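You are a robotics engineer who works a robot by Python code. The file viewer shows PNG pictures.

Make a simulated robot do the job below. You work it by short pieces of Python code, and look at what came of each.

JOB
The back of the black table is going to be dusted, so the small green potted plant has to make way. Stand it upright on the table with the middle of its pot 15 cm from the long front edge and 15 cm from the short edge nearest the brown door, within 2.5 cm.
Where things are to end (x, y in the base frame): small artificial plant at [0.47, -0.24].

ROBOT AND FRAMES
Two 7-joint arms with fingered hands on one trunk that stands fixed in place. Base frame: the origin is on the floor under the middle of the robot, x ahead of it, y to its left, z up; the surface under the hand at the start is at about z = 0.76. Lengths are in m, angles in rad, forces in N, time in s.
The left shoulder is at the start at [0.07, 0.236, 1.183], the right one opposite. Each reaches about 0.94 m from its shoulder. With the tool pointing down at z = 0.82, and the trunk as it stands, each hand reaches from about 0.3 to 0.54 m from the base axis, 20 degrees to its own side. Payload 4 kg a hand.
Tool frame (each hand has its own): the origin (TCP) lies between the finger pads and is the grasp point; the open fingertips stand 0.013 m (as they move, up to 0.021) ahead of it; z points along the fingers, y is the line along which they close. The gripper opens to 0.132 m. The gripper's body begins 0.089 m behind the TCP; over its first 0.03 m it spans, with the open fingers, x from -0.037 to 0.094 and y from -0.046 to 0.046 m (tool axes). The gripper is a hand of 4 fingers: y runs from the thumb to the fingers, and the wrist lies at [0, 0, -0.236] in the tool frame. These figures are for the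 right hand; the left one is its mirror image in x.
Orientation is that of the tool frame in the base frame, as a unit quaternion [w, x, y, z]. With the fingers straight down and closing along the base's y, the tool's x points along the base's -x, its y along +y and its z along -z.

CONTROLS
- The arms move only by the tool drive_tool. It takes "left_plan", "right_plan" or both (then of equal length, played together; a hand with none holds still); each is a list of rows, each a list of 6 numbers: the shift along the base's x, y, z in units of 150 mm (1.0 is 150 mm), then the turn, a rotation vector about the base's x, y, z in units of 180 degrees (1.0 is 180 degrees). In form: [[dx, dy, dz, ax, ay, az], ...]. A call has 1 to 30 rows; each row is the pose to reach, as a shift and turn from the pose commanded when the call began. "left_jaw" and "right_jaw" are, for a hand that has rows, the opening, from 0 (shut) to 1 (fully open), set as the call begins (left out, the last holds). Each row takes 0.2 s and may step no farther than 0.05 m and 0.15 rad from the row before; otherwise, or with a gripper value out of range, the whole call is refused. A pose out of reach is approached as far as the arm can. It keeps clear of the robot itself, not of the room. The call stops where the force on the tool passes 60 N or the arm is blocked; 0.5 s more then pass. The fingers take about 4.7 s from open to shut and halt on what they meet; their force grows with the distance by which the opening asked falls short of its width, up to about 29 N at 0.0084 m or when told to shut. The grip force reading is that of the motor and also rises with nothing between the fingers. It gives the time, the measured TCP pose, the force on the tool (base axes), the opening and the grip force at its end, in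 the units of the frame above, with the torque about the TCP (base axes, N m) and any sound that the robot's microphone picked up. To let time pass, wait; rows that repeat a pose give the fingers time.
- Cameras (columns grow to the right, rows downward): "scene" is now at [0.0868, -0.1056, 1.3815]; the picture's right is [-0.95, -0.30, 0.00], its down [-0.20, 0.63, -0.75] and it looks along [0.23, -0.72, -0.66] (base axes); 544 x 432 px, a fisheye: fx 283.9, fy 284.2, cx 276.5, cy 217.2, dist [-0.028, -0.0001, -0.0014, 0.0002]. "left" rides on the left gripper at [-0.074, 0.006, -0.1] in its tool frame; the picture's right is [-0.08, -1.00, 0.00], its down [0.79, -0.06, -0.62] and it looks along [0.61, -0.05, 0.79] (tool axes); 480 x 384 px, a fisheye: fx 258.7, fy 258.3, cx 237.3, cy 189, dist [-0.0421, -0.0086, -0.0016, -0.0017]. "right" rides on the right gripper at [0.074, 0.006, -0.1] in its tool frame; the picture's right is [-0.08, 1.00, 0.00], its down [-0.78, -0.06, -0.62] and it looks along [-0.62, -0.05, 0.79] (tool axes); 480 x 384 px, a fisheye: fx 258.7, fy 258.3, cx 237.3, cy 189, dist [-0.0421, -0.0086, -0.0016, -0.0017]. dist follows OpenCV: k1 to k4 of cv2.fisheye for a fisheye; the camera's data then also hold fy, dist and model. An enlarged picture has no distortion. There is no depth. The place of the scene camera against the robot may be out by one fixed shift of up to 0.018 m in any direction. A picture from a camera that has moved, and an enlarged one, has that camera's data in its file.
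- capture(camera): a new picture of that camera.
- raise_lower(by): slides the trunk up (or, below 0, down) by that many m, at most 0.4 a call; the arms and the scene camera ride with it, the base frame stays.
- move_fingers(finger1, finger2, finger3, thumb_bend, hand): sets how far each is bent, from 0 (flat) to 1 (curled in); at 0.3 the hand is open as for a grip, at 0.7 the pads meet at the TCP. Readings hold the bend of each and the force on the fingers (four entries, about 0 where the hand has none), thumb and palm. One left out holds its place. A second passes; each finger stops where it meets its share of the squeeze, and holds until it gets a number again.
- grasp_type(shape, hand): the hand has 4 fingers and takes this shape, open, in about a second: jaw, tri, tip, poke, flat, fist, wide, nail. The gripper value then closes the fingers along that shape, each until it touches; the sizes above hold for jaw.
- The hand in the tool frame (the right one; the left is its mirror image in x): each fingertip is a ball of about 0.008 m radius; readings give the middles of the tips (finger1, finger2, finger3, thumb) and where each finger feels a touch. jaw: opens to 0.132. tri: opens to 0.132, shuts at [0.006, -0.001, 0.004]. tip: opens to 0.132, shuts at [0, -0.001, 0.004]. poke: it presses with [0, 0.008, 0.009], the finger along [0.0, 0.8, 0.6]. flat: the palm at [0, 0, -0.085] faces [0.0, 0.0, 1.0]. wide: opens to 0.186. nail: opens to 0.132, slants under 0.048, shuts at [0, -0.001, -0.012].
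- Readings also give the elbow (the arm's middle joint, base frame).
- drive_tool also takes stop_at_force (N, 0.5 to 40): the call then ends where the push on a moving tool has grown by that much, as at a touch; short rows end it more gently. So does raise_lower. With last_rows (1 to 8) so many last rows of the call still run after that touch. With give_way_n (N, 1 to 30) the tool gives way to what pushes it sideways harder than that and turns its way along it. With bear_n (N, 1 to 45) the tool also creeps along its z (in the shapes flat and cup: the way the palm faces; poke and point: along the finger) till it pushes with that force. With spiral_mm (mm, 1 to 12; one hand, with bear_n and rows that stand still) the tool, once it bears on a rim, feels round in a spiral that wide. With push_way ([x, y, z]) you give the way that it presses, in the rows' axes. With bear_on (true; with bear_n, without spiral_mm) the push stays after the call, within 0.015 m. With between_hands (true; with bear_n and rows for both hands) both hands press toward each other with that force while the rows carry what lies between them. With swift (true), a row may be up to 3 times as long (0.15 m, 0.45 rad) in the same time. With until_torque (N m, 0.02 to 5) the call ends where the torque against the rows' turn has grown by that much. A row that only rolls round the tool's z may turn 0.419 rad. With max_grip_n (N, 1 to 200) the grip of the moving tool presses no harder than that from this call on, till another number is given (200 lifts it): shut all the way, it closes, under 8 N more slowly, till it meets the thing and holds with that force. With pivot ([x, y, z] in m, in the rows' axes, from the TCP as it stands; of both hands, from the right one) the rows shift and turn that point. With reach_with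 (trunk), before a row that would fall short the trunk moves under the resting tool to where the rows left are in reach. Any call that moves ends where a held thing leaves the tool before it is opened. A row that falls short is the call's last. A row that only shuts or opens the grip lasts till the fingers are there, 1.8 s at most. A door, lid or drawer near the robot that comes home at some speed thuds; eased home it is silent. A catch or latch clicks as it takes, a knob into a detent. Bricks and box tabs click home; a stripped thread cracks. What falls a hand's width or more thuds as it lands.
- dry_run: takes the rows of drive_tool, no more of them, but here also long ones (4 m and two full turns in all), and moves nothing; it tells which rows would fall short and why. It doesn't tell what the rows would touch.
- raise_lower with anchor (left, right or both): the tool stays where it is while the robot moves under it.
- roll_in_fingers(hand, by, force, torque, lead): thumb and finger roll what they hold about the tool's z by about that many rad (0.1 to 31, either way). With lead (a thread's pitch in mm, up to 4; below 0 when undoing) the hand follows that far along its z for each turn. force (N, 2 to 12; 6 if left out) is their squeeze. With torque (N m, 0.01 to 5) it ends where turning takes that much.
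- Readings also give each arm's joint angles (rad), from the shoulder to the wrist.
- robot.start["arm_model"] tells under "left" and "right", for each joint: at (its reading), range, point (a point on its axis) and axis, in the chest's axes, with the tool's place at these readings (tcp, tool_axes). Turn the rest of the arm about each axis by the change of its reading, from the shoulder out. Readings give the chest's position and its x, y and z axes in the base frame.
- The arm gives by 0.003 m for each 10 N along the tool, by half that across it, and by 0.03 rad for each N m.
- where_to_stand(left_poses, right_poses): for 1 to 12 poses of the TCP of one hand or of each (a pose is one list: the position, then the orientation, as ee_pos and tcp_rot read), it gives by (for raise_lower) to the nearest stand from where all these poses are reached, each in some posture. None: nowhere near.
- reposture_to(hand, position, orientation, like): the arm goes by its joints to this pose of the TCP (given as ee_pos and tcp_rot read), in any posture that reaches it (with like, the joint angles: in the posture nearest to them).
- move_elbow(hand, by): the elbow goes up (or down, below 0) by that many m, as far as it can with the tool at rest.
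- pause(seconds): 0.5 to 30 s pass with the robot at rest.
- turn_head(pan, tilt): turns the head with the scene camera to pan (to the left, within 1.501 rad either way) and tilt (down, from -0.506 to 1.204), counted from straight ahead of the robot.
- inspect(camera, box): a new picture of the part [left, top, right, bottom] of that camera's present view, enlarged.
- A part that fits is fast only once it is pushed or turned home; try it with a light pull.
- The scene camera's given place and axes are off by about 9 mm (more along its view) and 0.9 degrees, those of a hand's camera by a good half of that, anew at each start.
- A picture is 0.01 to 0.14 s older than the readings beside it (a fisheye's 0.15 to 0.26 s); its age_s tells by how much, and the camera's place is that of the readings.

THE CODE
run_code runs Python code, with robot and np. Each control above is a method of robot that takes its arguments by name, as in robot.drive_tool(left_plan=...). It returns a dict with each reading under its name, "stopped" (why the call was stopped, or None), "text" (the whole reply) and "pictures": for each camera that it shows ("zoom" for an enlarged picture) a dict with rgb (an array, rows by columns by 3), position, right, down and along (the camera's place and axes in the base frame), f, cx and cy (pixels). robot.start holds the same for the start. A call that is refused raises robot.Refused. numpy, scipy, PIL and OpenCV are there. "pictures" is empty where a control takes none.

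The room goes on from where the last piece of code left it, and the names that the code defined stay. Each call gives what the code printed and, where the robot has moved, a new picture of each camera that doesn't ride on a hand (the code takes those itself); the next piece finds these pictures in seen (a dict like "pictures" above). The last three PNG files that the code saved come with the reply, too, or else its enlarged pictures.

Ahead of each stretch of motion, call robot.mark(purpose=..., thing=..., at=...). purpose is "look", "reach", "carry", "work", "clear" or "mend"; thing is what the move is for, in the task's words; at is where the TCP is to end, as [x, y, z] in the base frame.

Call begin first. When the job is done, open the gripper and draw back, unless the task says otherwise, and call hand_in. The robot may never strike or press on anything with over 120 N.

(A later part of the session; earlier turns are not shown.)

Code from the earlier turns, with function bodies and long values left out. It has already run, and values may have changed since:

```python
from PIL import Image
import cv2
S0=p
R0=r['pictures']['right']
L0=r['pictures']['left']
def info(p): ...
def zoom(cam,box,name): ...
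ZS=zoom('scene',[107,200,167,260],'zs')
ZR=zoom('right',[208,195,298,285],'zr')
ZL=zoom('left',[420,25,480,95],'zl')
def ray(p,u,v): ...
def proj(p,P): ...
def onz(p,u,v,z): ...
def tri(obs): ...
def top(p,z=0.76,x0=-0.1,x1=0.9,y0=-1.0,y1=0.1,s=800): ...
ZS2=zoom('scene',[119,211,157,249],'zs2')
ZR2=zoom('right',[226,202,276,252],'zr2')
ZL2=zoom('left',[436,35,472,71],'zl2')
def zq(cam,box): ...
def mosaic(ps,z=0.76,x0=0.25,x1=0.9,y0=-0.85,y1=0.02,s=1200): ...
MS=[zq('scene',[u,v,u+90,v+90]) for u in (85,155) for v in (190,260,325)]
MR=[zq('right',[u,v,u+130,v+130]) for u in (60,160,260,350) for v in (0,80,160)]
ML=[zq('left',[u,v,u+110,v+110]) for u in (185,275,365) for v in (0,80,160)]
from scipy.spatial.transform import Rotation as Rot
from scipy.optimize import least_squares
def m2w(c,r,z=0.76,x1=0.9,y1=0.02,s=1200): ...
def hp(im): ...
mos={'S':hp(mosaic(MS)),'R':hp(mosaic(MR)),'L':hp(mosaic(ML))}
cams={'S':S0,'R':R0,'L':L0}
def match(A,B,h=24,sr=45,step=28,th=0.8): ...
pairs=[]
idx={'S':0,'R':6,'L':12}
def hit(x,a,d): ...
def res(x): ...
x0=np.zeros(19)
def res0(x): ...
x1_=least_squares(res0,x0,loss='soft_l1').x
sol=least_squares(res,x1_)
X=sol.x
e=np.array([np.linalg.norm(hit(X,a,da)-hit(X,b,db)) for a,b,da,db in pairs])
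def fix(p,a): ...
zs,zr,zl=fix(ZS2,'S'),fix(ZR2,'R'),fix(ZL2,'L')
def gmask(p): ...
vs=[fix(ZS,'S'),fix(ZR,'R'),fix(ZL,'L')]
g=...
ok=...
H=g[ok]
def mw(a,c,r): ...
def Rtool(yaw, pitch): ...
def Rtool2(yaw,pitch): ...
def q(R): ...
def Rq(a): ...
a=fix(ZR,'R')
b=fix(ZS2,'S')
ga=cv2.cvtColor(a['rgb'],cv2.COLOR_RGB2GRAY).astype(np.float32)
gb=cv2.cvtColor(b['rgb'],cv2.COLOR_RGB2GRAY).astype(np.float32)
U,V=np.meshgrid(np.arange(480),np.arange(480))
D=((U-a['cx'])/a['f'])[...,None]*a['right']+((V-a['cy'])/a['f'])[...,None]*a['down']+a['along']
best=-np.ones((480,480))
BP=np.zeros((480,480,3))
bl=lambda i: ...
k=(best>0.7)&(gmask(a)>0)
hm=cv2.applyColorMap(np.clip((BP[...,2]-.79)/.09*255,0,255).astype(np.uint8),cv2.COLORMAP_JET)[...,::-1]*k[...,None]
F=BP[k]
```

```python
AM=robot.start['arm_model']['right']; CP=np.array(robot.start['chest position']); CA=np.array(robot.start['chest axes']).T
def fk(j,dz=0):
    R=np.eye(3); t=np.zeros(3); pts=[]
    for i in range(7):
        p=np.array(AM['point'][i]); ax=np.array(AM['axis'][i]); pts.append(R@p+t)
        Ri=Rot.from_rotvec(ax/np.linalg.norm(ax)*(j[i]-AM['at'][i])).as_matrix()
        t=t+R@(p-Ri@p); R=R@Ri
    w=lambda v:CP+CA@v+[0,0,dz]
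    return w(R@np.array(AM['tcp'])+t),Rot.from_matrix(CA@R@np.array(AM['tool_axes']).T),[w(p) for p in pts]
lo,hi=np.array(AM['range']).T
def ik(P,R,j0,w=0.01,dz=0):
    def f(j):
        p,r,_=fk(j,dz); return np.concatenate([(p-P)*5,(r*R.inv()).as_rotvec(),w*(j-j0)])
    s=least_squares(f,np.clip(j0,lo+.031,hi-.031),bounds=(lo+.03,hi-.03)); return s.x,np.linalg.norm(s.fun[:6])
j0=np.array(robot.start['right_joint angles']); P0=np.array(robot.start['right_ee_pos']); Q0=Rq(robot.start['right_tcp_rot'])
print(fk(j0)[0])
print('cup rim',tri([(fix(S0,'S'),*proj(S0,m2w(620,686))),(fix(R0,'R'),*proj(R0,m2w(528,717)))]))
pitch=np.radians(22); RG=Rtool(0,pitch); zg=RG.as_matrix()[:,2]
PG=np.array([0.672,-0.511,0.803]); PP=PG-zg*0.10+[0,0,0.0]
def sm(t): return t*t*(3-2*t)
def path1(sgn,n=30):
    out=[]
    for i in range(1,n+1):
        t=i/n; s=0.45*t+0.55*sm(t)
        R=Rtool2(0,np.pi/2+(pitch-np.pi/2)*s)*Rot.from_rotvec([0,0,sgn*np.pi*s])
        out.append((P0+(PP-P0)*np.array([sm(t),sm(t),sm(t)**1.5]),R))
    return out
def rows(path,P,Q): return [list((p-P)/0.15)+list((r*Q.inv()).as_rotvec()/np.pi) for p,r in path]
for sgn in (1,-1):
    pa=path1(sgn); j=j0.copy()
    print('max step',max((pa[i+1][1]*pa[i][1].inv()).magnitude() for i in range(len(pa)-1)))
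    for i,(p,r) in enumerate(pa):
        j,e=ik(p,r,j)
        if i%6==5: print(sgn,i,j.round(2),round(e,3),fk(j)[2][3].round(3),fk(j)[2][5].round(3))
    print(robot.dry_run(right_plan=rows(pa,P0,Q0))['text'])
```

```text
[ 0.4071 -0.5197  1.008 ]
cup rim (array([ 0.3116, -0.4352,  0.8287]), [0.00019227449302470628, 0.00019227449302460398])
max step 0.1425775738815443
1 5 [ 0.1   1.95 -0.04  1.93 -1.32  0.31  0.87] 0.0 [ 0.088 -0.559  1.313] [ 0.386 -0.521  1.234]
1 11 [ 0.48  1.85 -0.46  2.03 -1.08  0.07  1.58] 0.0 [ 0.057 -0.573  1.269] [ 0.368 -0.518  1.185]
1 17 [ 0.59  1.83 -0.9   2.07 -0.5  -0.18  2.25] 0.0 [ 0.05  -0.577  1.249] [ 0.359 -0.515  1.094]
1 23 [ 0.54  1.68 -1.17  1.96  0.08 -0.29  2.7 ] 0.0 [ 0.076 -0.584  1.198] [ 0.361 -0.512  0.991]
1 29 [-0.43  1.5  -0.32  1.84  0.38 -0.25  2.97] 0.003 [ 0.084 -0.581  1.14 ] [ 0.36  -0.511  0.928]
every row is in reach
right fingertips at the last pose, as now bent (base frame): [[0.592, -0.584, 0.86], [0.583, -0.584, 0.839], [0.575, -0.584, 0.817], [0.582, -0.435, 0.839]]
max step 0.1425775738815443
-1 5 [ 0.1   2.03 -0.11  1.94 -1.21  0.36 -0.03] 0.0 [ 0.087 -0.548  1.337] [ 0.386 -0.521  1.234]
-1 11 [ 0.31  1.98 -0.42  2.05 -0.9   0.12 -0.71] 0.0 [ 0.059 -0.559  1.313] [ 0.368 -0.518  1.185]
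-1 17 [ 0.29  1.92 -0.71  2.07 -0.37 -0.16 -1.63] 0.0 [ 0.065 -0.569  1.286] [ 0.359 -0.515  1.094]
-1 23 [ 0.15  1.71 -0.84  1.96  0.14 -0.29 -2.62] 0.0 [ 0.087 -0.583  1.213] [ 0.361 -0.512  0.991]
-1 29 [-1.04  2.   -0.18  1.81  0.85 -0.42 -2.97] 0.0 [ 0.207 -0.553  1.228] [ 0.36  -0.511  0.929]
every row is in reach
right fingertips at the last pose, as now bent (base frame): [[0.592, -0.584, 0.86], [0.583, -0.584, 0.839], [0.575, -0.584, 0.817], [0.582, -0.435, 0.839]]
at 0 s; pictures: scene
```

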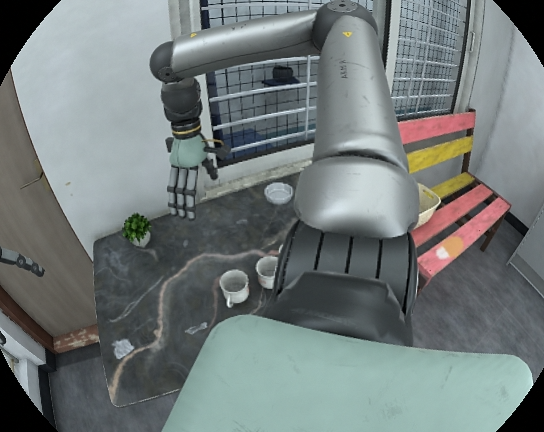

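```python
PT=np.array([0.459,-0.24,0.803])
def full(sgn,yaw2):
    RT=Rtool(np.radians(yaw2),pitch); zt=RT.as_matrix()[:,2]
    pa=path1(sgn)[2::3]
    pa+=[((PP+PG)/2,RG),(PG,RG),(PG+[0,0,.04],RG)]
    for s in (.25,.5,.75,1): pa.append((PG+(PT-PG)*s+[0,0,.04],Rtool(np.radians(yaw2)*s,pitch)))
    pa+=[(PT,RT),(PT-zt*.05,RT),(PT-zt*.1,RT)]
    return pa
for sgn in (1,-1):
  for yaw2 in (0,25):
    pa=full(sgn,yaw2); j=j0.copy()
    for i,(p,r) in enumerate(pa):
        j,e=ik(p,r,j)
        if i in (9,11,14,17,19): print(sgn,yaw2,i,j.round(2),round(e,3),fk(j)[2][3].round(3),fk(j)[2][5].round(3))
    print(robot.dry_run(right_plan=rows(pa,P0,Q0))['text'])
rng=np.random.default_rng(0)
for nm,P,R in (('grasp',PG,RG),('place0',PT,RG),('place25',PT,Rtool(np.radians(25),pitch))):
    L=[]
    for k in range(40):
        j,e=ik(P,R,rng.uniform(lo,hi),w=0.001)
        if e<.002: L.append(np.r_[j,fk(j)[2][3]])
    L=np.array(sorted(L,key=lambda r:r[-1])); print(nm); print(L[::3].round(2))
```

```text
1 0 9 [-0.44  1.5  -0.31  1.84  0.38 -0.25  2.97] 0.002 [ 0.083 -0.581  1.14 ] [ 0.36  -0.511  0.928]
1 0 11 [ 0.11  1.1  -0.47  1.52  0.02 -0.17  2.73] 0.0 [ 0.117 -0.539  1.019] [ 0.453 -0.511  0.891]
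1 0 14 [-0.22  1.26 -0.47  2.12  0.38 -0.57  2.64] 0.0 [ 0.071 -0.561  1.059] [ 0.346 -0.376  0.931]
1 0 17 [-0.39  0.8  -0.69  2.31  0.84 -0.54  1.84] 0.0 [-0.005 -0.471  0.937] [ 0.24  -0.24   0.892]
1 0 19 [-0.16  1.03 -1.39  2.48  1.44 -0.32  1.7 ] 0.06 [ 0.043 -0.517  0.979] [ 0.146 -0.24   0.911]
right hand would fall short: row 20 (row 20: joint 4, 5 at its end (1 is at the shoulder); short by 0.018 m and 0.0 rad; the last pose is in reach with the trunk moved by 0.05 m; with reach_with the robot looks for a place from which the rows are in reach)
right fingertips at the last pose, as now bent (base frame): [[0.379, -0.313, 0.86], [0.37, -0.313, 0.839], [0.362, -0.313, 0.817], [0.369, -0.164, 0.839]]
1 25 9 [-0.44  1.5  -0.31  1.84  0.38 -0.25  2.97] 0.002 [ 0.083 -0.581  1.14 ] [ 0.36  -0.511  0.928]
1 25 11 [ 0.11  1.1  -0.47  1.52  0.02 -0.17  2.73] 0.0 [ 0.117 -0.539  1.019] [ 0.453 -0.511  0.891]
1 25 14 [-0.23  1.41 -0.48  2.04  0.3  -0.28  2.76] 0.0 [ 0.081 -0.576  1.108] [ 0.351 -0.423  0.931]
1 25 17 [-0.36  1.27 -0.64  2.24  0.44 -0.24  2.36] 0.0 [ 0.051 -0.562  1.062] [ 0.26  -0.333  0.891]
1 25 19 [-0.59  1.64 -0.84  2.41  0.93 -0.09  2.34] 0.0 [ 0.089 -0.584  1.173] [ 0.176 -0.372  0.929]
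every row is in reach
right fingertips at the last pose, as now bent (base frame): [[0.418, -0.34, 0.86], [0.41, -0.344, 0.839], [0.402, -0.347, 0.817], [0.346, -0.209, 0.839]]
-1 0 9 [-1.03  2.   -0.18  1.81  0.84 -0.42 -2.97] 0.0 [ 0.207 -0.553  1.228] [ 0.36  -0.511  0.929]
-1 0 11 [-1.12  2.23 -0.03  1.62  0.54 -0.42 -2.6 ] 0.194 [ 0.274 -0.511  1.246] [ 0.454 -0.505  0.945]
-1 0 14 [-1.12  2.34 -0.17  2.1   0.99 -0.81 -2.97] 0.071 [ 0.299 -0.488  1.259] [ 0.354 -0.38   0.951]
-1 0 17 [-1.12  2.54  0.22  2.47  0.02 -1.3  -2.22] 0.343 [ 0.344 -0.428  1.281] [ 0.285 -0.234  0.984]
-1 0 19 [-1.12  2.54  0.16  2.48  0.09 -1.26 -2.26] 0.561 [ 0.344 -0.429  1.28 ] [ 0.275 -0.241  0.981]
right hand would fall short: row 20 (row 20: joint 4, 5 at its end (1 is at the shoulder); short by 0.01 m and 0.0 rad; the last pose is in reach with the trunk moved by 0.05 m; with reach_with the robot looks for a place from which the rows are in reach)
right fingertips at the last pose, as now bent (base frame): [[0.379, -0.313, 0.86], [0.37, -0.313, 0.839], [0.362, -0.313, 0.817], [0.369, -0.164, 0.839]]
-1 25 9 [-1.03  2.   -0.18  1.81  0.84 -0.42 -2.97] 0.0 [ 0.207 -0.553  1.228] [ 0.36  -0.511  0.929]
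-1 25 11 [-1.12  2.23 -0.03  1.62  0.54 -0.42 -2.6 ] 0.194 [ 0.274 -0.511  1.246] [ 0.454 -0.505  0.945]
-1 25 14 [-1.12  2.39 -0.3   2.    1.1  -0.54 -2.97] 0.064 [ 0.306 -0.48   1.263] [ 0.36  -0.426  0.948]
-1 25 17 [-1.12  2.54 -0.23  2.26  0.95 -0.53 -2.97] 0.351 [ 0.337 -0.439  1.278] [ 0.322 -0.335  0.961]
-1 25 19 [-1.06  2.54 -0.63  2.32  1.25 -0.18 -2.97] 0.492 [ 0.322 -0.448  1.297] [ 0.269 -0.412  0.988]
every row is in reach
right fingertips at the last pose, as now bent (base frame): [[0.418, -0.34, 0.86], [0.41, -0.344, 0.839], [0.402, -0.347, 0.817], [0.346, -0.209, 0.839]]
grasp
[[ 0.17  0.28  0.62  1.46 -0.75 -0.46  1.81  0.15 -0.35  0.86]
 [ 0.07  0.46  0.4   1.49 -0.6  -0.34  2.02  0.12 -0.4   0.88]
 [-0.    0.9  -0.11  1.52 -0.19 -0.18  2.5   0.1  -0.51  0.97]
 [ 0.44  1.25 -1.    1.52  0.2  -0.19  2.93  0.14 -0.56  1.07]
 [ 0.56  1.27 -1.16  1.52  0.24 -0.19  2.97  0.15 -0.56  1.08]
 [ 1.51  1.19 -2.46  1.49  0.53 -0.3  -2.97  0.22 -0.55  1.15]
 [ 1.51  1.19 -2.46  1.49  0.53 -0.3  -2.97  0.22 -0.55  1.15]
 [ 1.59  0.21  2.39  1.42  0.96 -1.05 -1.8   0.41 -0.33  1.17]
 [ 1.65  0.33  2.54  1.42  0.99 -0.93 -1.99  0.39 -0.37  1.18]]
place0
[[-0.67  0.05 -0.01  2.33  0.03 -0.47  1.6  -0.12 -0.25  0.89]
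 [-0.65 -0.22  0.17  2.33 -0.25 -0.48  1.52 -0.11 -0.16  0.89]
 [-0.61 -0.37  0.28  2.32 -0.4  -0.49  1.47 -0.09 -0.12  0.9 ]
 [-0.61 -0.37  0.28  2.32 -0.4  -0.49  1.47 -0.09 -0.12  0.9 ]
 [-0.32  0.86 -0.79  2.31  0.92 -0.56  1.86  0.02 -0.48  0.94]
 [ 0.24  1.02 -1.5   2.29  1.3  -0.64  1.95  0.12 -0.52  0.98]
 [ 0.49  1.01 -1.8   2.28  1.44 -0.67  1.98  0.16 -0.51  0.99]
 [ 0.49  1.01 -1.8   2.28  1.44 -0.67  1.98  0.16 -0.51  0.99]
 [ 1.39  0.67 -2.4   2.29 -1.32 -1.9  -1.18  0.35 -0.43  1.11]
 [ 1.48  0.59 -2.54  2.3  -1.15 -1.87 -1.22  0.37 -0.41  1.13]]
place25
[[-0.25 -0.26  0.8   2.19 -1.38 -0.44  1.84  0.01 -0.17  0.85]
 [-0.42 -0.05  0.58  2.21 -1.09 -0.36  1.91 -0.05 -0.23  0.86]
 [-0.67  0.76  0.01  2.25 -0.14 -0.22  2.18 -0.06 -0.48  0.97]
 [ 0.17  1.37 -1.27  2.24  0.62 -0.26  2.41  0.1  -0.57  1.09]
 [ 1.26  1.27 -2.54  2.22  0.92 -0.32  2.49  0.18 -0.56  1.12]]
at 0 s; pictures: scene
```

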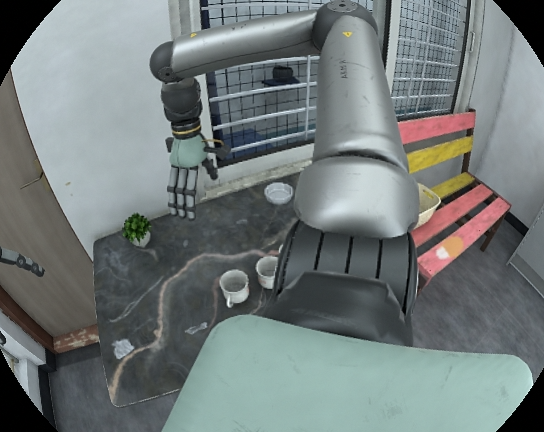

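```python
Z1=zoom('left',[290,150,480,340],'z1')
Z2=zoom('scene',[200,170,340,310],'z2')
im=cv2.resize(L0['rgb'],None,fx=2,fy=2)
for (x,y) in ((0.31,-0.435),(0.24,-0.51),(0.2,-0.58),(0.15,-0.45),(0.1,-0.55)):
    uv=proj(fix(L0,'L'),np.array([[x,y,z] for z in (.764,.83,.9,1.0)]))*2
    cv2.polylines(im,[uv.astype(np.int32)],False,(255,0,0),1)
    for u in uv: cv2.circle(im,tuple(int(k) for k in u),3,(255,255,0),-1)
Image.fromarray(im).save('lo.png')
```

```text
z1 (480, 480, 3) {'position': array([ 0.6279, -0.0814,  1.1738]), 'right': array([ 0.078, -0.997, -0.001]), 'down': array([-0.7836, -0.0619,  0.6182]), 'along': array([-0.6164, -0.0474, -0.786 ]), 'f': 200.4, 'cx': 50.0, 'cy': 50.0, 'age_s': 0.235}
z2 (544, 544, 3) {'position': array([ 0.0868, -0.1056,  1.3815]), 'right': array([-0.9532, -0.3022,  0.0022]), 'down': array([-0.201 ,  0.6285, -0.7514]), 'along': array([ 0.2257, -0.7167, -0.6598]), 'f': 1034.7, 'cx': 298.1, 'cy': 180.1, 'age_s': 0.236}
at 0 s; pictures: z1.png, z2.png, lo.png
```

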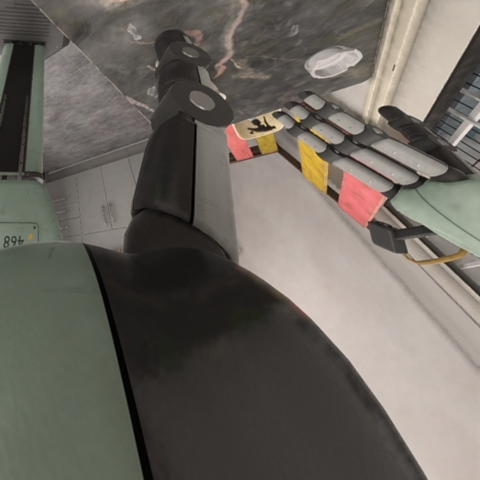

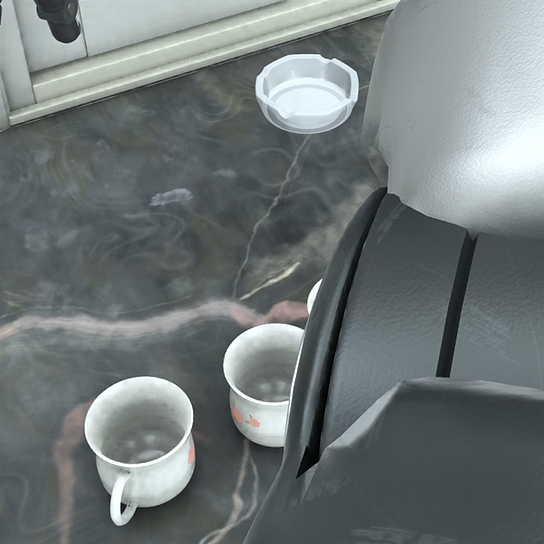

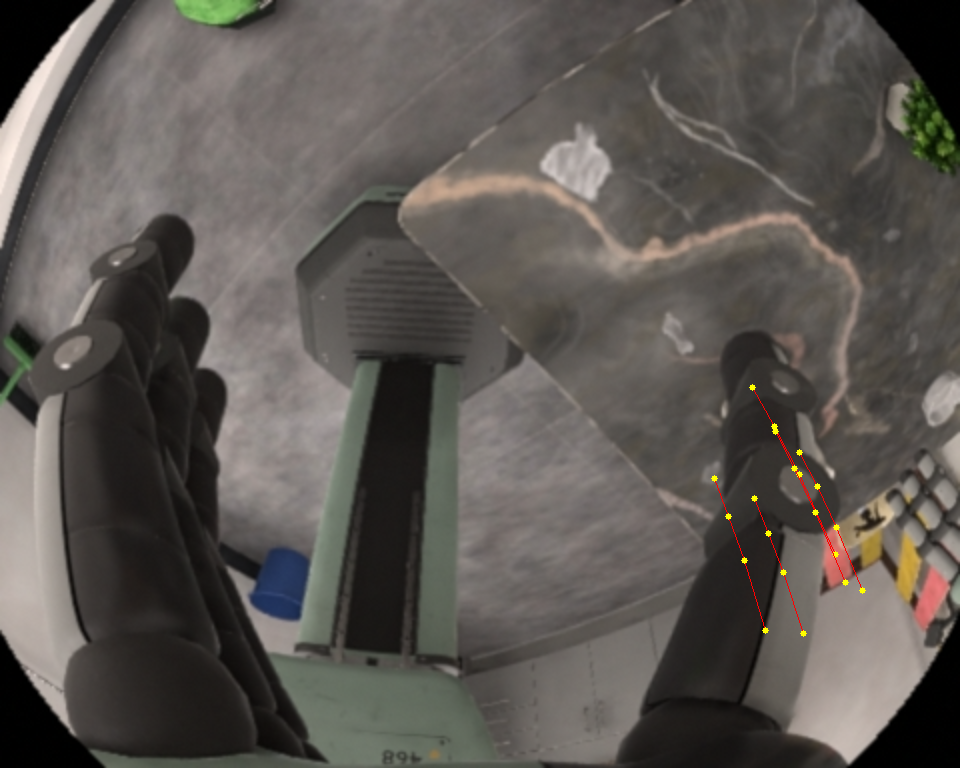

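```python
robot.mark(purpose="reach",thing="small green potted plant",at=[float(v) for v in PP])
r=robot.drive_tool(right_plan=rows(path1(1),P0,Q0))
def show(r):
    print('stopped',r['stopped'],'t',r['time_s'])
    for k in r:
        if k.startswith('right_') or k in('chest position',) or 'sound' in k: print(k,r[k])
show(r); CUR=(PP.copy(),RG)
R1=robot.capture(camera='right')['pictures']['right']; print(info(R1))
Image.fromarray(R1['rgb']).resize((960,768),Image.LANCZOS).save('right.png')
```

```text
stopped None t 6.5
right_ee_pos [0.5808, -0.5118, 0.8403]
right_tcp_rot [0.0, 0.83, 0.003, 0.557]
right_ft_force [0.3, 0.7, -0.3]
right_ft_torque [0.0, 0.07, -0.03]
right_grip_width 0.1321
right_finger_force 0.1
right_shape jaw
right_bend [0.3, 0.3, 0.3, 0.3]
right_finger forces [0.0, 0.0, 0.1, 0.1, 0.0, 0.1]
right_fingertips [[0.0234, 0.0741, 0.0058], [0.0008, 0.074, 0.005], [-0.0232, 0.0741, 0.0046], [0.0004, -0.0753, 0.0038]]
right_joint angles [0.468, 1.555, -1.267, 1.854, 0.431, -0.269, 3.005]
right_elbow [0.0924, -0.583, 1.156]
chest position [0.0039, -0.003, 1.1826]
{'position': array([ 0.5152, -0.5168,  0.9458]), 'right': array([-0.0261, -0.9974, -0.0661]), 'down': array([-0.868 ,  0.0554, -0.4935]), 'along': array([ 0.4958,  0.0444, -0.8673]), 'f': 258.7, 'cx': 237.3, 'cy': 189.0, 'fy': 258.3, 'dist': array([-0.0421, -0.0086, -0.0016, -0.0017]), 'model': 'fisheye', 'age_s': 0.209}
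at 7 s; pictures: scene, right.png
```

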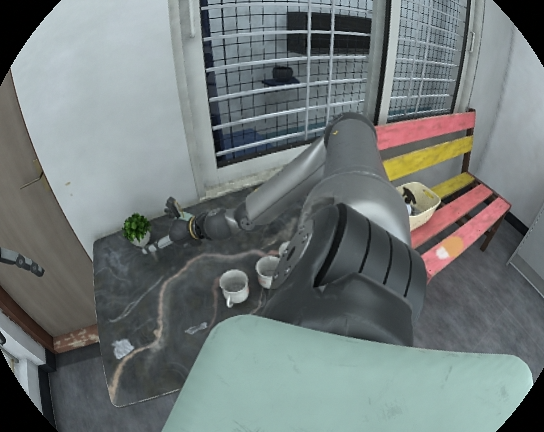

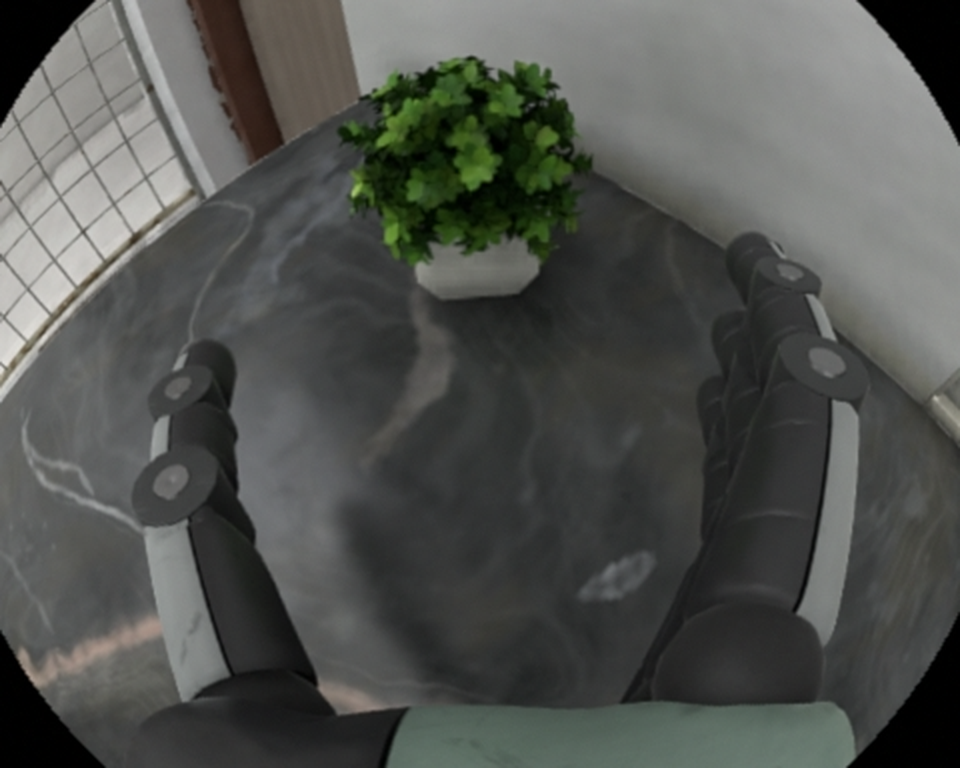

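```python
MR1=[zq('right',[u,v,u+170,v+170]) for u in (10,130,250) for v in (30,170)]
ZR3=zoom('right',[165,20,305,160],'zr3')
mR1=mosaic(MR1); mos['Q']=hp(mR1); cams['Q']=R1
pairs2=list(pairs)
for a_,b_ in (('S','Q'),('R','Q'),('L','Q')):
    ms=match(mos[a_],mos[b_],step=20); print(a_,b_,len(ms))
    for c,r_,c2,r2 in ms: pairs2.append((a_,b_,m2w(c,r_)-cams[a_]['position'],m2w(c2,r2)-cams[b_]['position']))
def axes(p): return np.stack([p['right'],p['down'],p['along']],1)
# mount errors in each camera's own axes; Q shares R's, plus a small pose error
def corr(x,a,p=None):
    p=cams[a] if p is None else p
    i={'S':0,'R':6,'L':12,'Q':6}[a]; A=axes(p)
    t=A@x[i:i+3]; w=A@x[i+3:i+6]
    if a=='Q': t=t+x[19:22]; w=w+x[22:25]
    return t,Rot.from_rotvec(w)
groups={}
for a_,b_,da,db in pairs2: groups.setdefault((a_,b_),[]).append(np.r_[da,db])
groups={k:np.array(v) for k,v in groups.items()}
def hits(x,a,D):
    t,R=corr(x,a); o=cams[a]['position']+t; D=R.apply(D); return o+D*((x[18]-o[2])/D[:,2])[:,None]
sig=np.array([.009]*6+([.003]*3+[.005]*3)*2+[.006]+[.0007]*3+[.002]*3); mu=np.zeros(25); mu[18]=.76
def res2(x,s):
    r=np.concatenate([(hits(x,a,G[:,:3])-hits(x,b,G[:,3:]))[:,:2].ravel()/s for (a,b),G in groups.items()])
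    r=np.sign(r)*np.sqrt(2*np.log1p(r**2/2)); return np.concatenate([r,(x-mu)/sig])
x=mu.copy()
for s in (.01,.002,.0006): sol=least_squares(res2,x,args=(s,)); x=sol.x
X2=x; print(x[:18].reshape(3,6),x[18],x[19:]); print('sd z',np.sqrt(np.linalg.inv(sol.jac.T@sol.jac)[18,18]))
def fix2(p,a):
    t,R=corr(X2,a,p); q_=dict(p); q_['position']=p['position']+t
    for k in ('right','down','along'): q_[k]=R.apply(p[k])
    return q_
zs,zr,zl=fix2(ZS2,'S'),fix2(ZR2,'R'),fix2(ZL2,'L')
print('bottom -x+y',tri([(zs,331,407),(zr,297,129),(zl,201,436)]))
print('bottom -x-y',tri([(zs,386,346),(zr,163,140)]))
print('bottom +x+y',tri([(zs,257,391),(zl,234,383)]))
print('waist -x-y',tri([(zs,395,297),(zr,130,187)]))
print('waist +x+y',tri([(zs,203,360),(zl,268,364)]))
im=cv2.resize(R1['rgb'],None,fx=2,fy=2,interpolation=cv2.INTER_CUBIC)
Pn=np.array(r['right_ee_pos']); Rn=Rq(r['right_tcp_rot'])
for tip in r['right_fingertips']:
    for cam,col in ((R1,(255,0,0)),(fix2(R1,'R'),(0,255,0))):
        u=proj(cam,Pn+Rn.apply(tip))*2+.5; cv2.circle(im,(int(u[0]),int(u[1])),3,col,-1)
Image.fromarray(im).save('right.png')
```

```text
zr3 (480, 480, 3) {'position': array([ 0.5152, -0.5168,  0.9458]), 'right': array([-0.0261, -0.9974, -0.0661]), 'down': array([-0.868 ,  0.0554, -0.4935]), 'along': array([ 0.4958,  0.0444, -0.8673]), 'f': 676.3, 'cx': 247.9, 'cy': 556.3, 'age_s': 0.209}
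S Q 281
R Q 194
L Q 263
[[-0.0076  0.0097  0.0002 -0.0049 -0.0047  0.0154]
 [-0.0001 -0.0001 -0.0006 -0.0026  0.0091 -0.0012]
 [ 0.0048  0.003   0.0091 -0.008   0.0081  0.0037]] 0.7634032957101727 [-0.0006  0.0001  0.0013 -0.0029 -0.0008  0.0006]
sd z 0.0018596053839472313
bottom -x+y (array([ 0.66  , -0.4952,  0.7652]), [0.0006616844510832976, 0.000266301533208704, 0.0005396266421985405])
bottom -x-y (array([ 0.6618, -0.5305,  0.764 ]), [0.0003039240313398809, 0.0003039240313400215])
bottom +x+y (array([ 0.6959, -0.494 ,  0.7641]), [9.20920843636911e-05, 9.209208436354176e-05])
waist -x-y (array([ 0.6547, -0.5387,  0.7872]), [0.000614597272132015, 0.0006145972721318199])
waist +x+y (array([ 0.7035, -0.4856,  0.789 ]), [0.00027556737940268445, 0.00027556737940287625])
at 7 s; pictures: zr3.png, right.png
```

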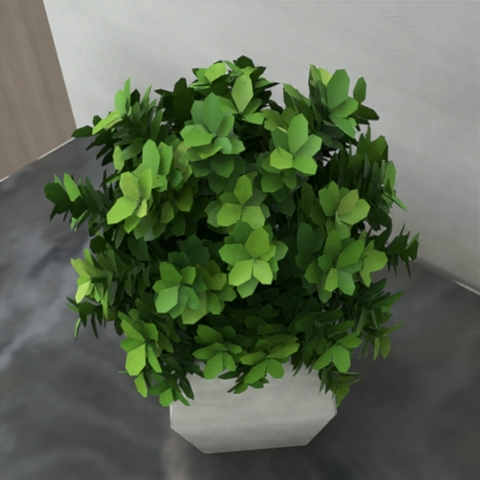

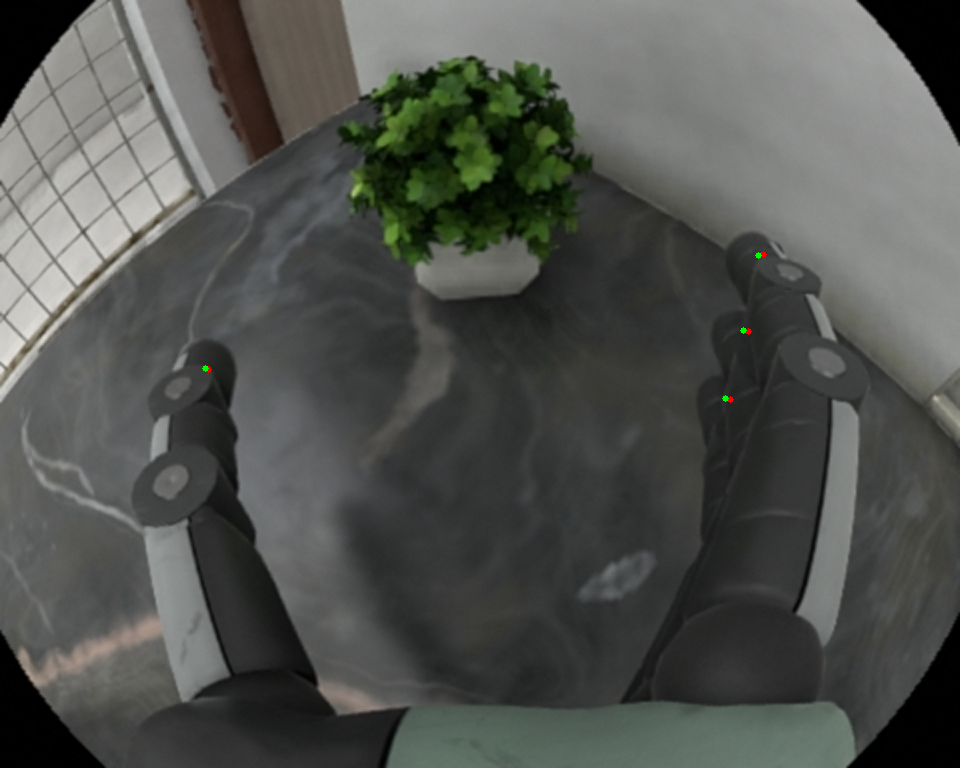

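```python
from scipy.spatial.transform import Slerp
def seg(A,B,n):
    sl=Slerp([0,1],Rot.concatenate([A[1],B[1]]))
    return [(A[0]+(B[0]-A[0])*sm(i/n),sl(sm(i/n))) for i in range(1,n+1)]
G=(np.array([0.670,-0.5118,0.8015]),Rtool(np.radians(2),pitch))
pa=seg(CUR,G,9)
d=robot.dry_run(right_plan=rows(pa,*CUR)); print(d['text'])
assert 'every row is in reach' in d['text']
robot.mark(purpose="reach",thing="small green potted plant",at=[float(v) for v in G[0]])
r=robot.drive_tool(right_plan=rows(pa,*CUR),max_grip_n=10); show(r); CUR=G
R2=robot.capture(camera='right')['pictures']['right']
Image.fromarray(R2['rgb']).resize((960,768),Image.LANCZOS).save('right.png')
Z=zoom('scene',[100,185,200,275],'zs')
```

```text
every row is in reach
right fingertips at the last pose, as now bent (base frame): [[0.686, -0.585, 0.821], [0.677, -0.585, 0.8], [0.669, -0.586, 0.779], [0.671, -0.436, 0.8]]
stopped None t 9.4
right_ee_pos [0.6707, -0.5122, 0.8032]
right_tcp_rot [-0.011, 0.828, 0.017, 0.56]
right_ft_force [0.2, 1.1, -0.3]
right_ft_torque [0.02, -0.04, -0.02]
right_grip_width 0.1321
right_finger_force 0.2
right_shape jaw
right_bend [0.3, 0.3, 0.3, 0.3]
right_finger forces [0.0, 0.0, 0.0, 0.0, 0.1, 0.1]
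right_fingertips [[0.0234, 0.0741, 0.0058], [0.0008, 0.074, 0.005], [-0.0232, 0.0741, 0.0046], [0.0004, -0.0753, 0.0038]]
right_joint angles [0.567, 1.286, -1.183, 1.52, 0.248, -0.147, 2.967]
right_elbow [0.146, -0.5622, 1.0826]
chest position [0.0042, -0.0029, 1.1826]
zs (544, 544, 3) {'position': array([ 0.087 , -0.1058,  1.3812]), 'right': array([-0.9533, -0.3021,  0.0023]), 'down': array([-0.201 ,  0.6286, -0.7513]), 'along': array([ 0.2255, -0.7167, -0.66  ]), 'f': 1172.0, 'cx': 868.4, 'cy': 207.9, 'age_s': 0.237}
at 9 s; pictures: scene, right.png, zs.png
```

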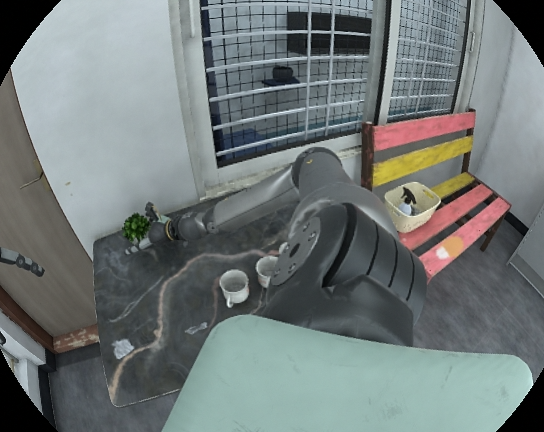

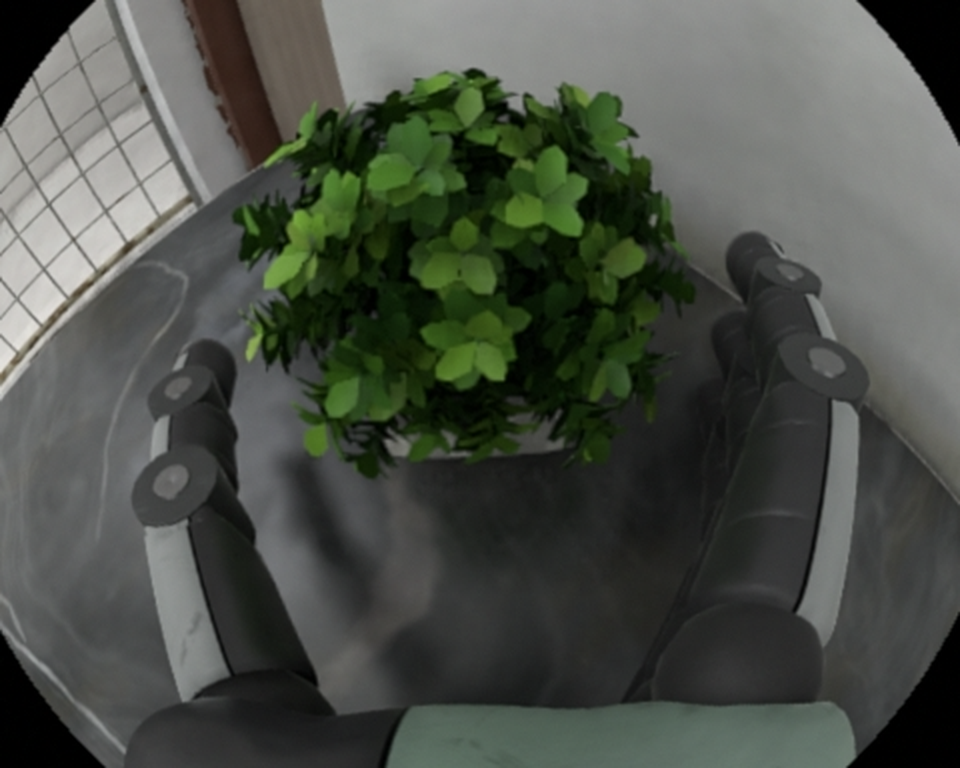

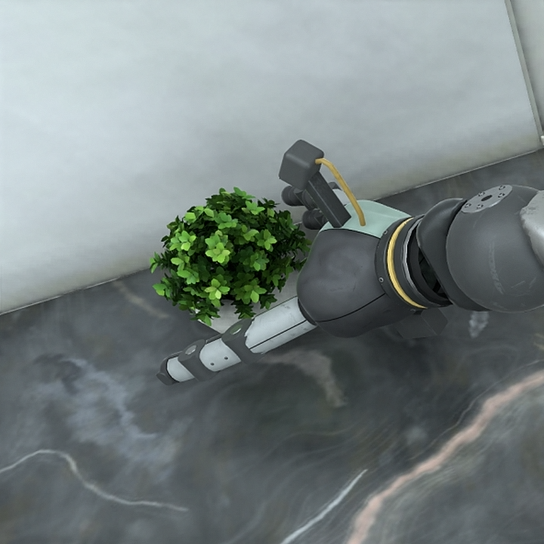

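```python
robot.mark(purpose="reach",thing="small green potted plant",at=[float(v) for v in G[0]])
r=robot.move_fingers(hand="right",finger2=0.63,finger3=0.63,thumb_bend=0.63); print(r['text'])
R3=robot.capture(camera='right')['pictures']['right']
Image.fromarray(R3['rgb']).resize((960,768),Image.LANCZOS).save('right.png')
Z=zoom('scene',[100,185,200,275],'zs')
ZL3=zoom('left',[420,25,480,95],'zl')
```

```text
time_s: 10.7
left_ee_pos: [0.5537, -0.0865, 1.0751]
left_tcp_rot: [-0.001, 0.0, 1.0, 0.0]
left_ft_force: [0.3, 0.8, 0.2]
left_mean force: [-0.26, -0.16, -0.17]
left_ft_torque: [0.0, -0.02, 0.0]
left_grip_width: 0.1319
left_finger_force: 0.1
left_shape: jaw
left_bend: [0.3, 0.3, 0.3, 0.3]
left_finger forces: [0.0, 0.1, 0.0, 0.0, 0.0, 0.0]
left_fingertips: [[-0.0231, 0.0741, 0.0052], [0.0001, 0.0742, 0.0045], [0.0224, 0.0742, 0.0049], [0.0002, -0.0768, 0.0037]]
left_joint angles: [2.197, -0.223, -1.977, 1.021, -1.461, 0.799, -1.983]
left_elbow: [0.3444, 0.1315, 1.3649]
right_ee_pos: [0.6708, -0.5121, 0.803]
right_tcp_rot: [-0.01, 0.828, 0.016, 0.56]
right_ft_force: [-0.4, 0.2, -0.3]
right_mean force: [0.23, 0.08, 0.17]
right_ft_torque: [-0.01, 0.0, 0.02]
right_grip_width: 0.1133
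right_finger_force: 0.0
right_shape: fingers
right_bend: [0.3, 0.41, 0.41, 0.32]
right_finger forces: [0.0, 0.0, 0.0, 0.1, 0.0, 0.1]
right_fingertips: [[0.0234, 0.0741, 0.0058], [-0.0001, 0.0538, 0.0105], [-0.0227, 0.0541, 0.0094], [0.0003, -0.0522, 0.0108]]
right_joint angles: [0.567, 1.286, -1.183, 1.52, 0.248, -0.147, 2.969]
right_elbow: [0.146, -0.5622, 1.0826]
trunk travel left (down, up): [-0.662, 0.278]
chest position: [0.0043, -0.003, 1.1826]
chest axes: [[1.0, 0.0, -0.0033], [0.0, 1.0, 0.0025], [0.0033, -0.0025, 1.0]]
head pan, tilt: [-1.264, 0.717]
zs (544, 544, 3) {'position': array([ 0.087 , -0.1058,  1.3811]), 'right': array([-0.9533, -0.3021,  0.0024]), 'down': array([-0.201 ,  0.6286, -0.7513]), 'along': array([ 0.2254, -0.7167, -0.66  ]), 'f': 1172.0, 'cx': 868.4, 'cy': 207.9, 'age_s': 0.23}
zl (480, 480, 3) {'position': array([ 0.6282, -0.0814,  1.1741]), 'right': array([ 0.0778, -0.997 , -0.0021]), 'down': array([-0.783 , -0.0624,  0.619 ]), 'along': array([-0.6172, -0.0464, -0.7854]), 'f': 290.6, 'cx': -143.3, 'cy': 622.9, 'age_s': 0.228}
at 11 s; pictures: scene, right.png, zs.png, zl.png
```

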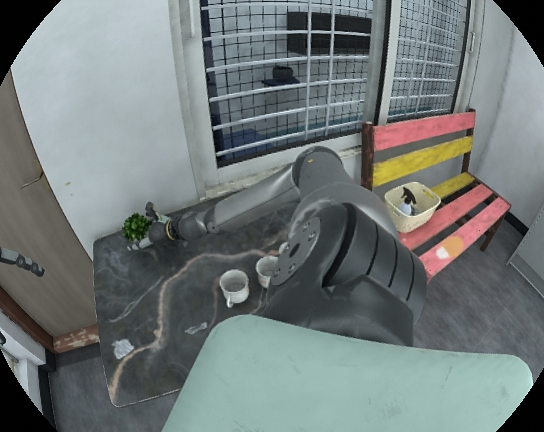

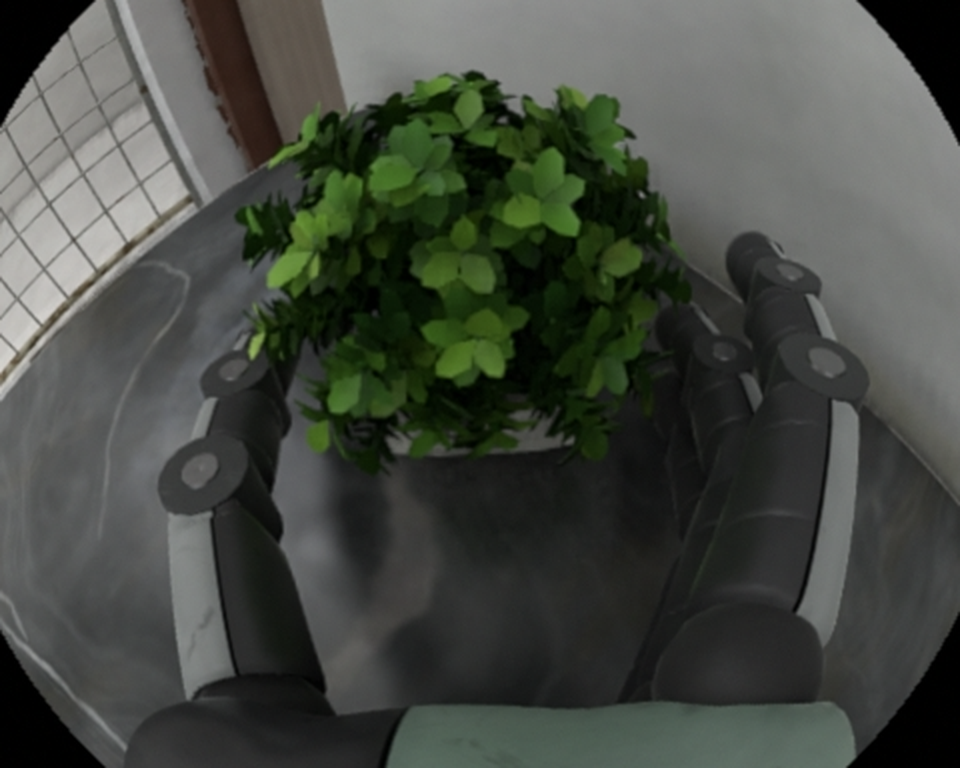

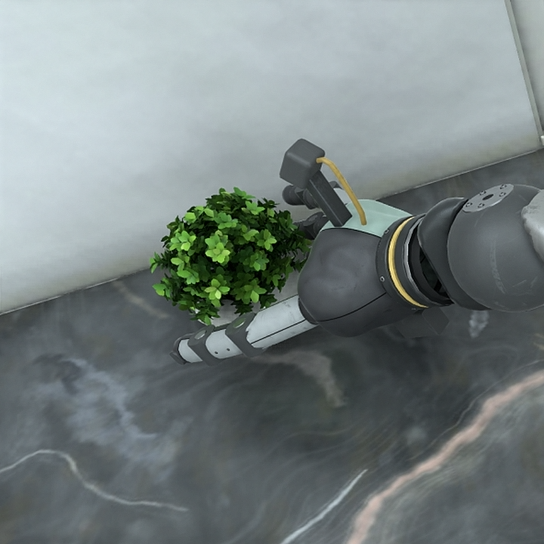

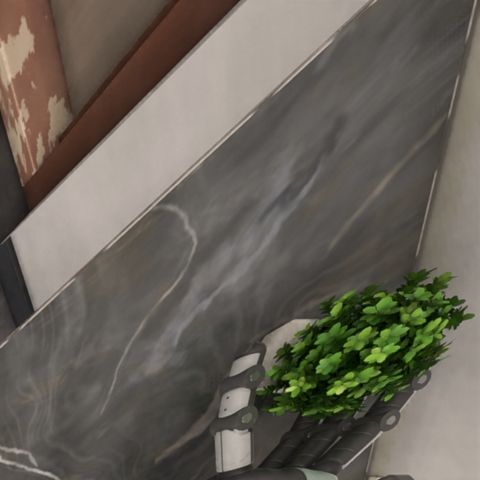

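```python
r=robot.pause(seconds=1.0); show(r)
def pics():
    global R3,ZL3,ZS3
    R3=robot.capture(camera='right')['pictures']['right']
    Image.fromarray(R3['rgb']).resize((960,768),Image.LANCZOS).save('right.png')
    ZS3=zq('scene',[100,185,200,275]); Image.fromarray(ZS3['rgb']).save('zs.png')
    ZL3=zq('left',[420,25,480,95]); Image.fromarray(ZL3['rgb']).save('zl.png')
pics()
```

```text
stopped None t 11.7
right_ee_pos [0.6715, -0.5113, 0.8023]
right_tcp_rot [-0.011, 0.829, 0.017, 0.559]
right_ft_force [-0.5, -0.3, -0.1]
right_mean force [0.17, 0.02, -0.09]
right_ft_torque [0.0, 0.02, 0.0]
right_grip_width 0.1085
right_finger_force 2.5
right_shape fingers
right_bend [0.3, 0.47, 0.53, 0.63]
right_finger forces [0.0, 2.8, 0.0, 0.0, 2.8, 0.0]
right_fingertips [[0.0234, 0.0741, 0.0058], [0.0, 0.0426, 0.0111], [-0.0235, 0.0342, 0.0118], [0.0, -0.0469, 0.0111]]
right_touch [None, [0.0012, 0.0376, 0.0091], None, [0.0022, -0.0387, -0.0167]]
right_joint angles [0.567, 1.286, -1.183, 1.52, 0.246, -0.147, 2.967]
right_elbow [0.146, -0.5622, 1.0826]
chest position [0.0044, -0.003, 1.1826]
at 12 s; pictures: scene, right.png, zs.png, zl.png
```

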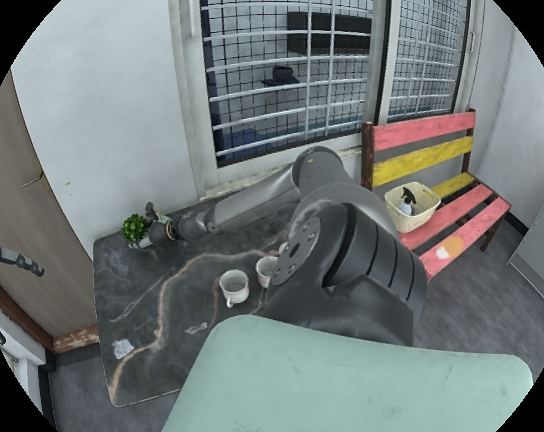

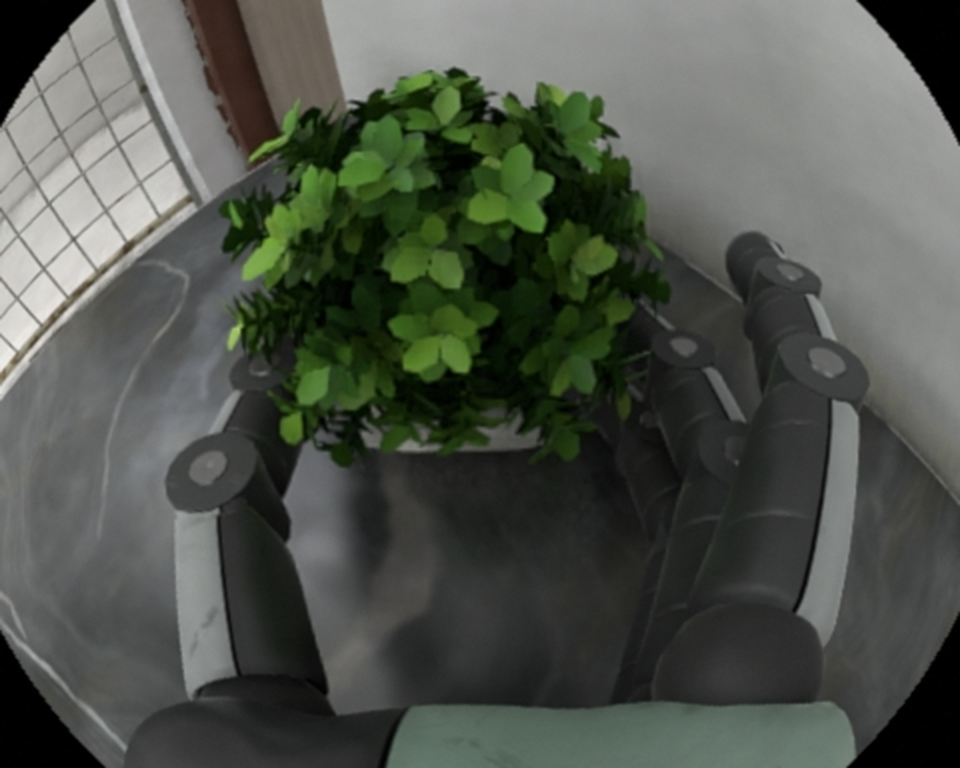

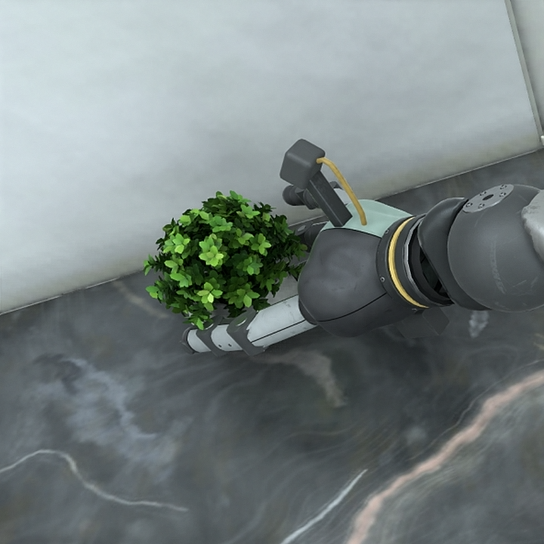

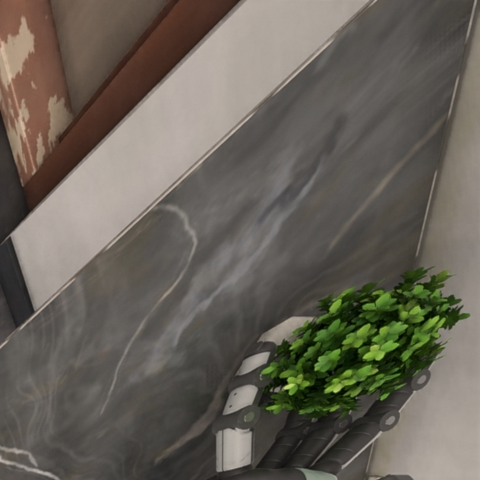

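```python
r=robot.pause(seconds=0.8); show(r); pics()
```

```text
stopped None t 12.5
right_ee_pos [0.6716, -0.5113, 0.8025]
right_tcp_rot [-0.01, 0.828, 0.016, 0.56]
right_ft_force [0.5, -0.5, -0.5]
right_mean force [-0.07, 0.05, -0.14]
right_ft_torque [0.0, 0.02, 0.0]
right_grip_width 0.1067
right_finger_force 3.3
right_shape fingers
right_bend [0.3, 0.47, 0.55, 0.63]
right_finger forces [0.0, 3.7, 0.1, 0.0, 3.7, 0.0]
right_fingertips [[0.0234, 0.0741, 0.0058], [0.0, 0.0426, 0.0111], [-0.0227, 0.03, 0.0105], [0.0007, -0.0463, 0.0109]]
right_touch [None, [0.0024, 0.0378, 0.0095], None, [0.0023, -0.037, -0.0168]]
right_joint angles [0.567, 1.286, -1.183, 1.52, 0.246, -0.147, 2.967]
right_elbow [0.146, -0.5622, 1.0826]
chest position [0.0044, -0.0031, 1.1826]
at 12 s; pictures: scene, right.png, zs.png, zl.png
```

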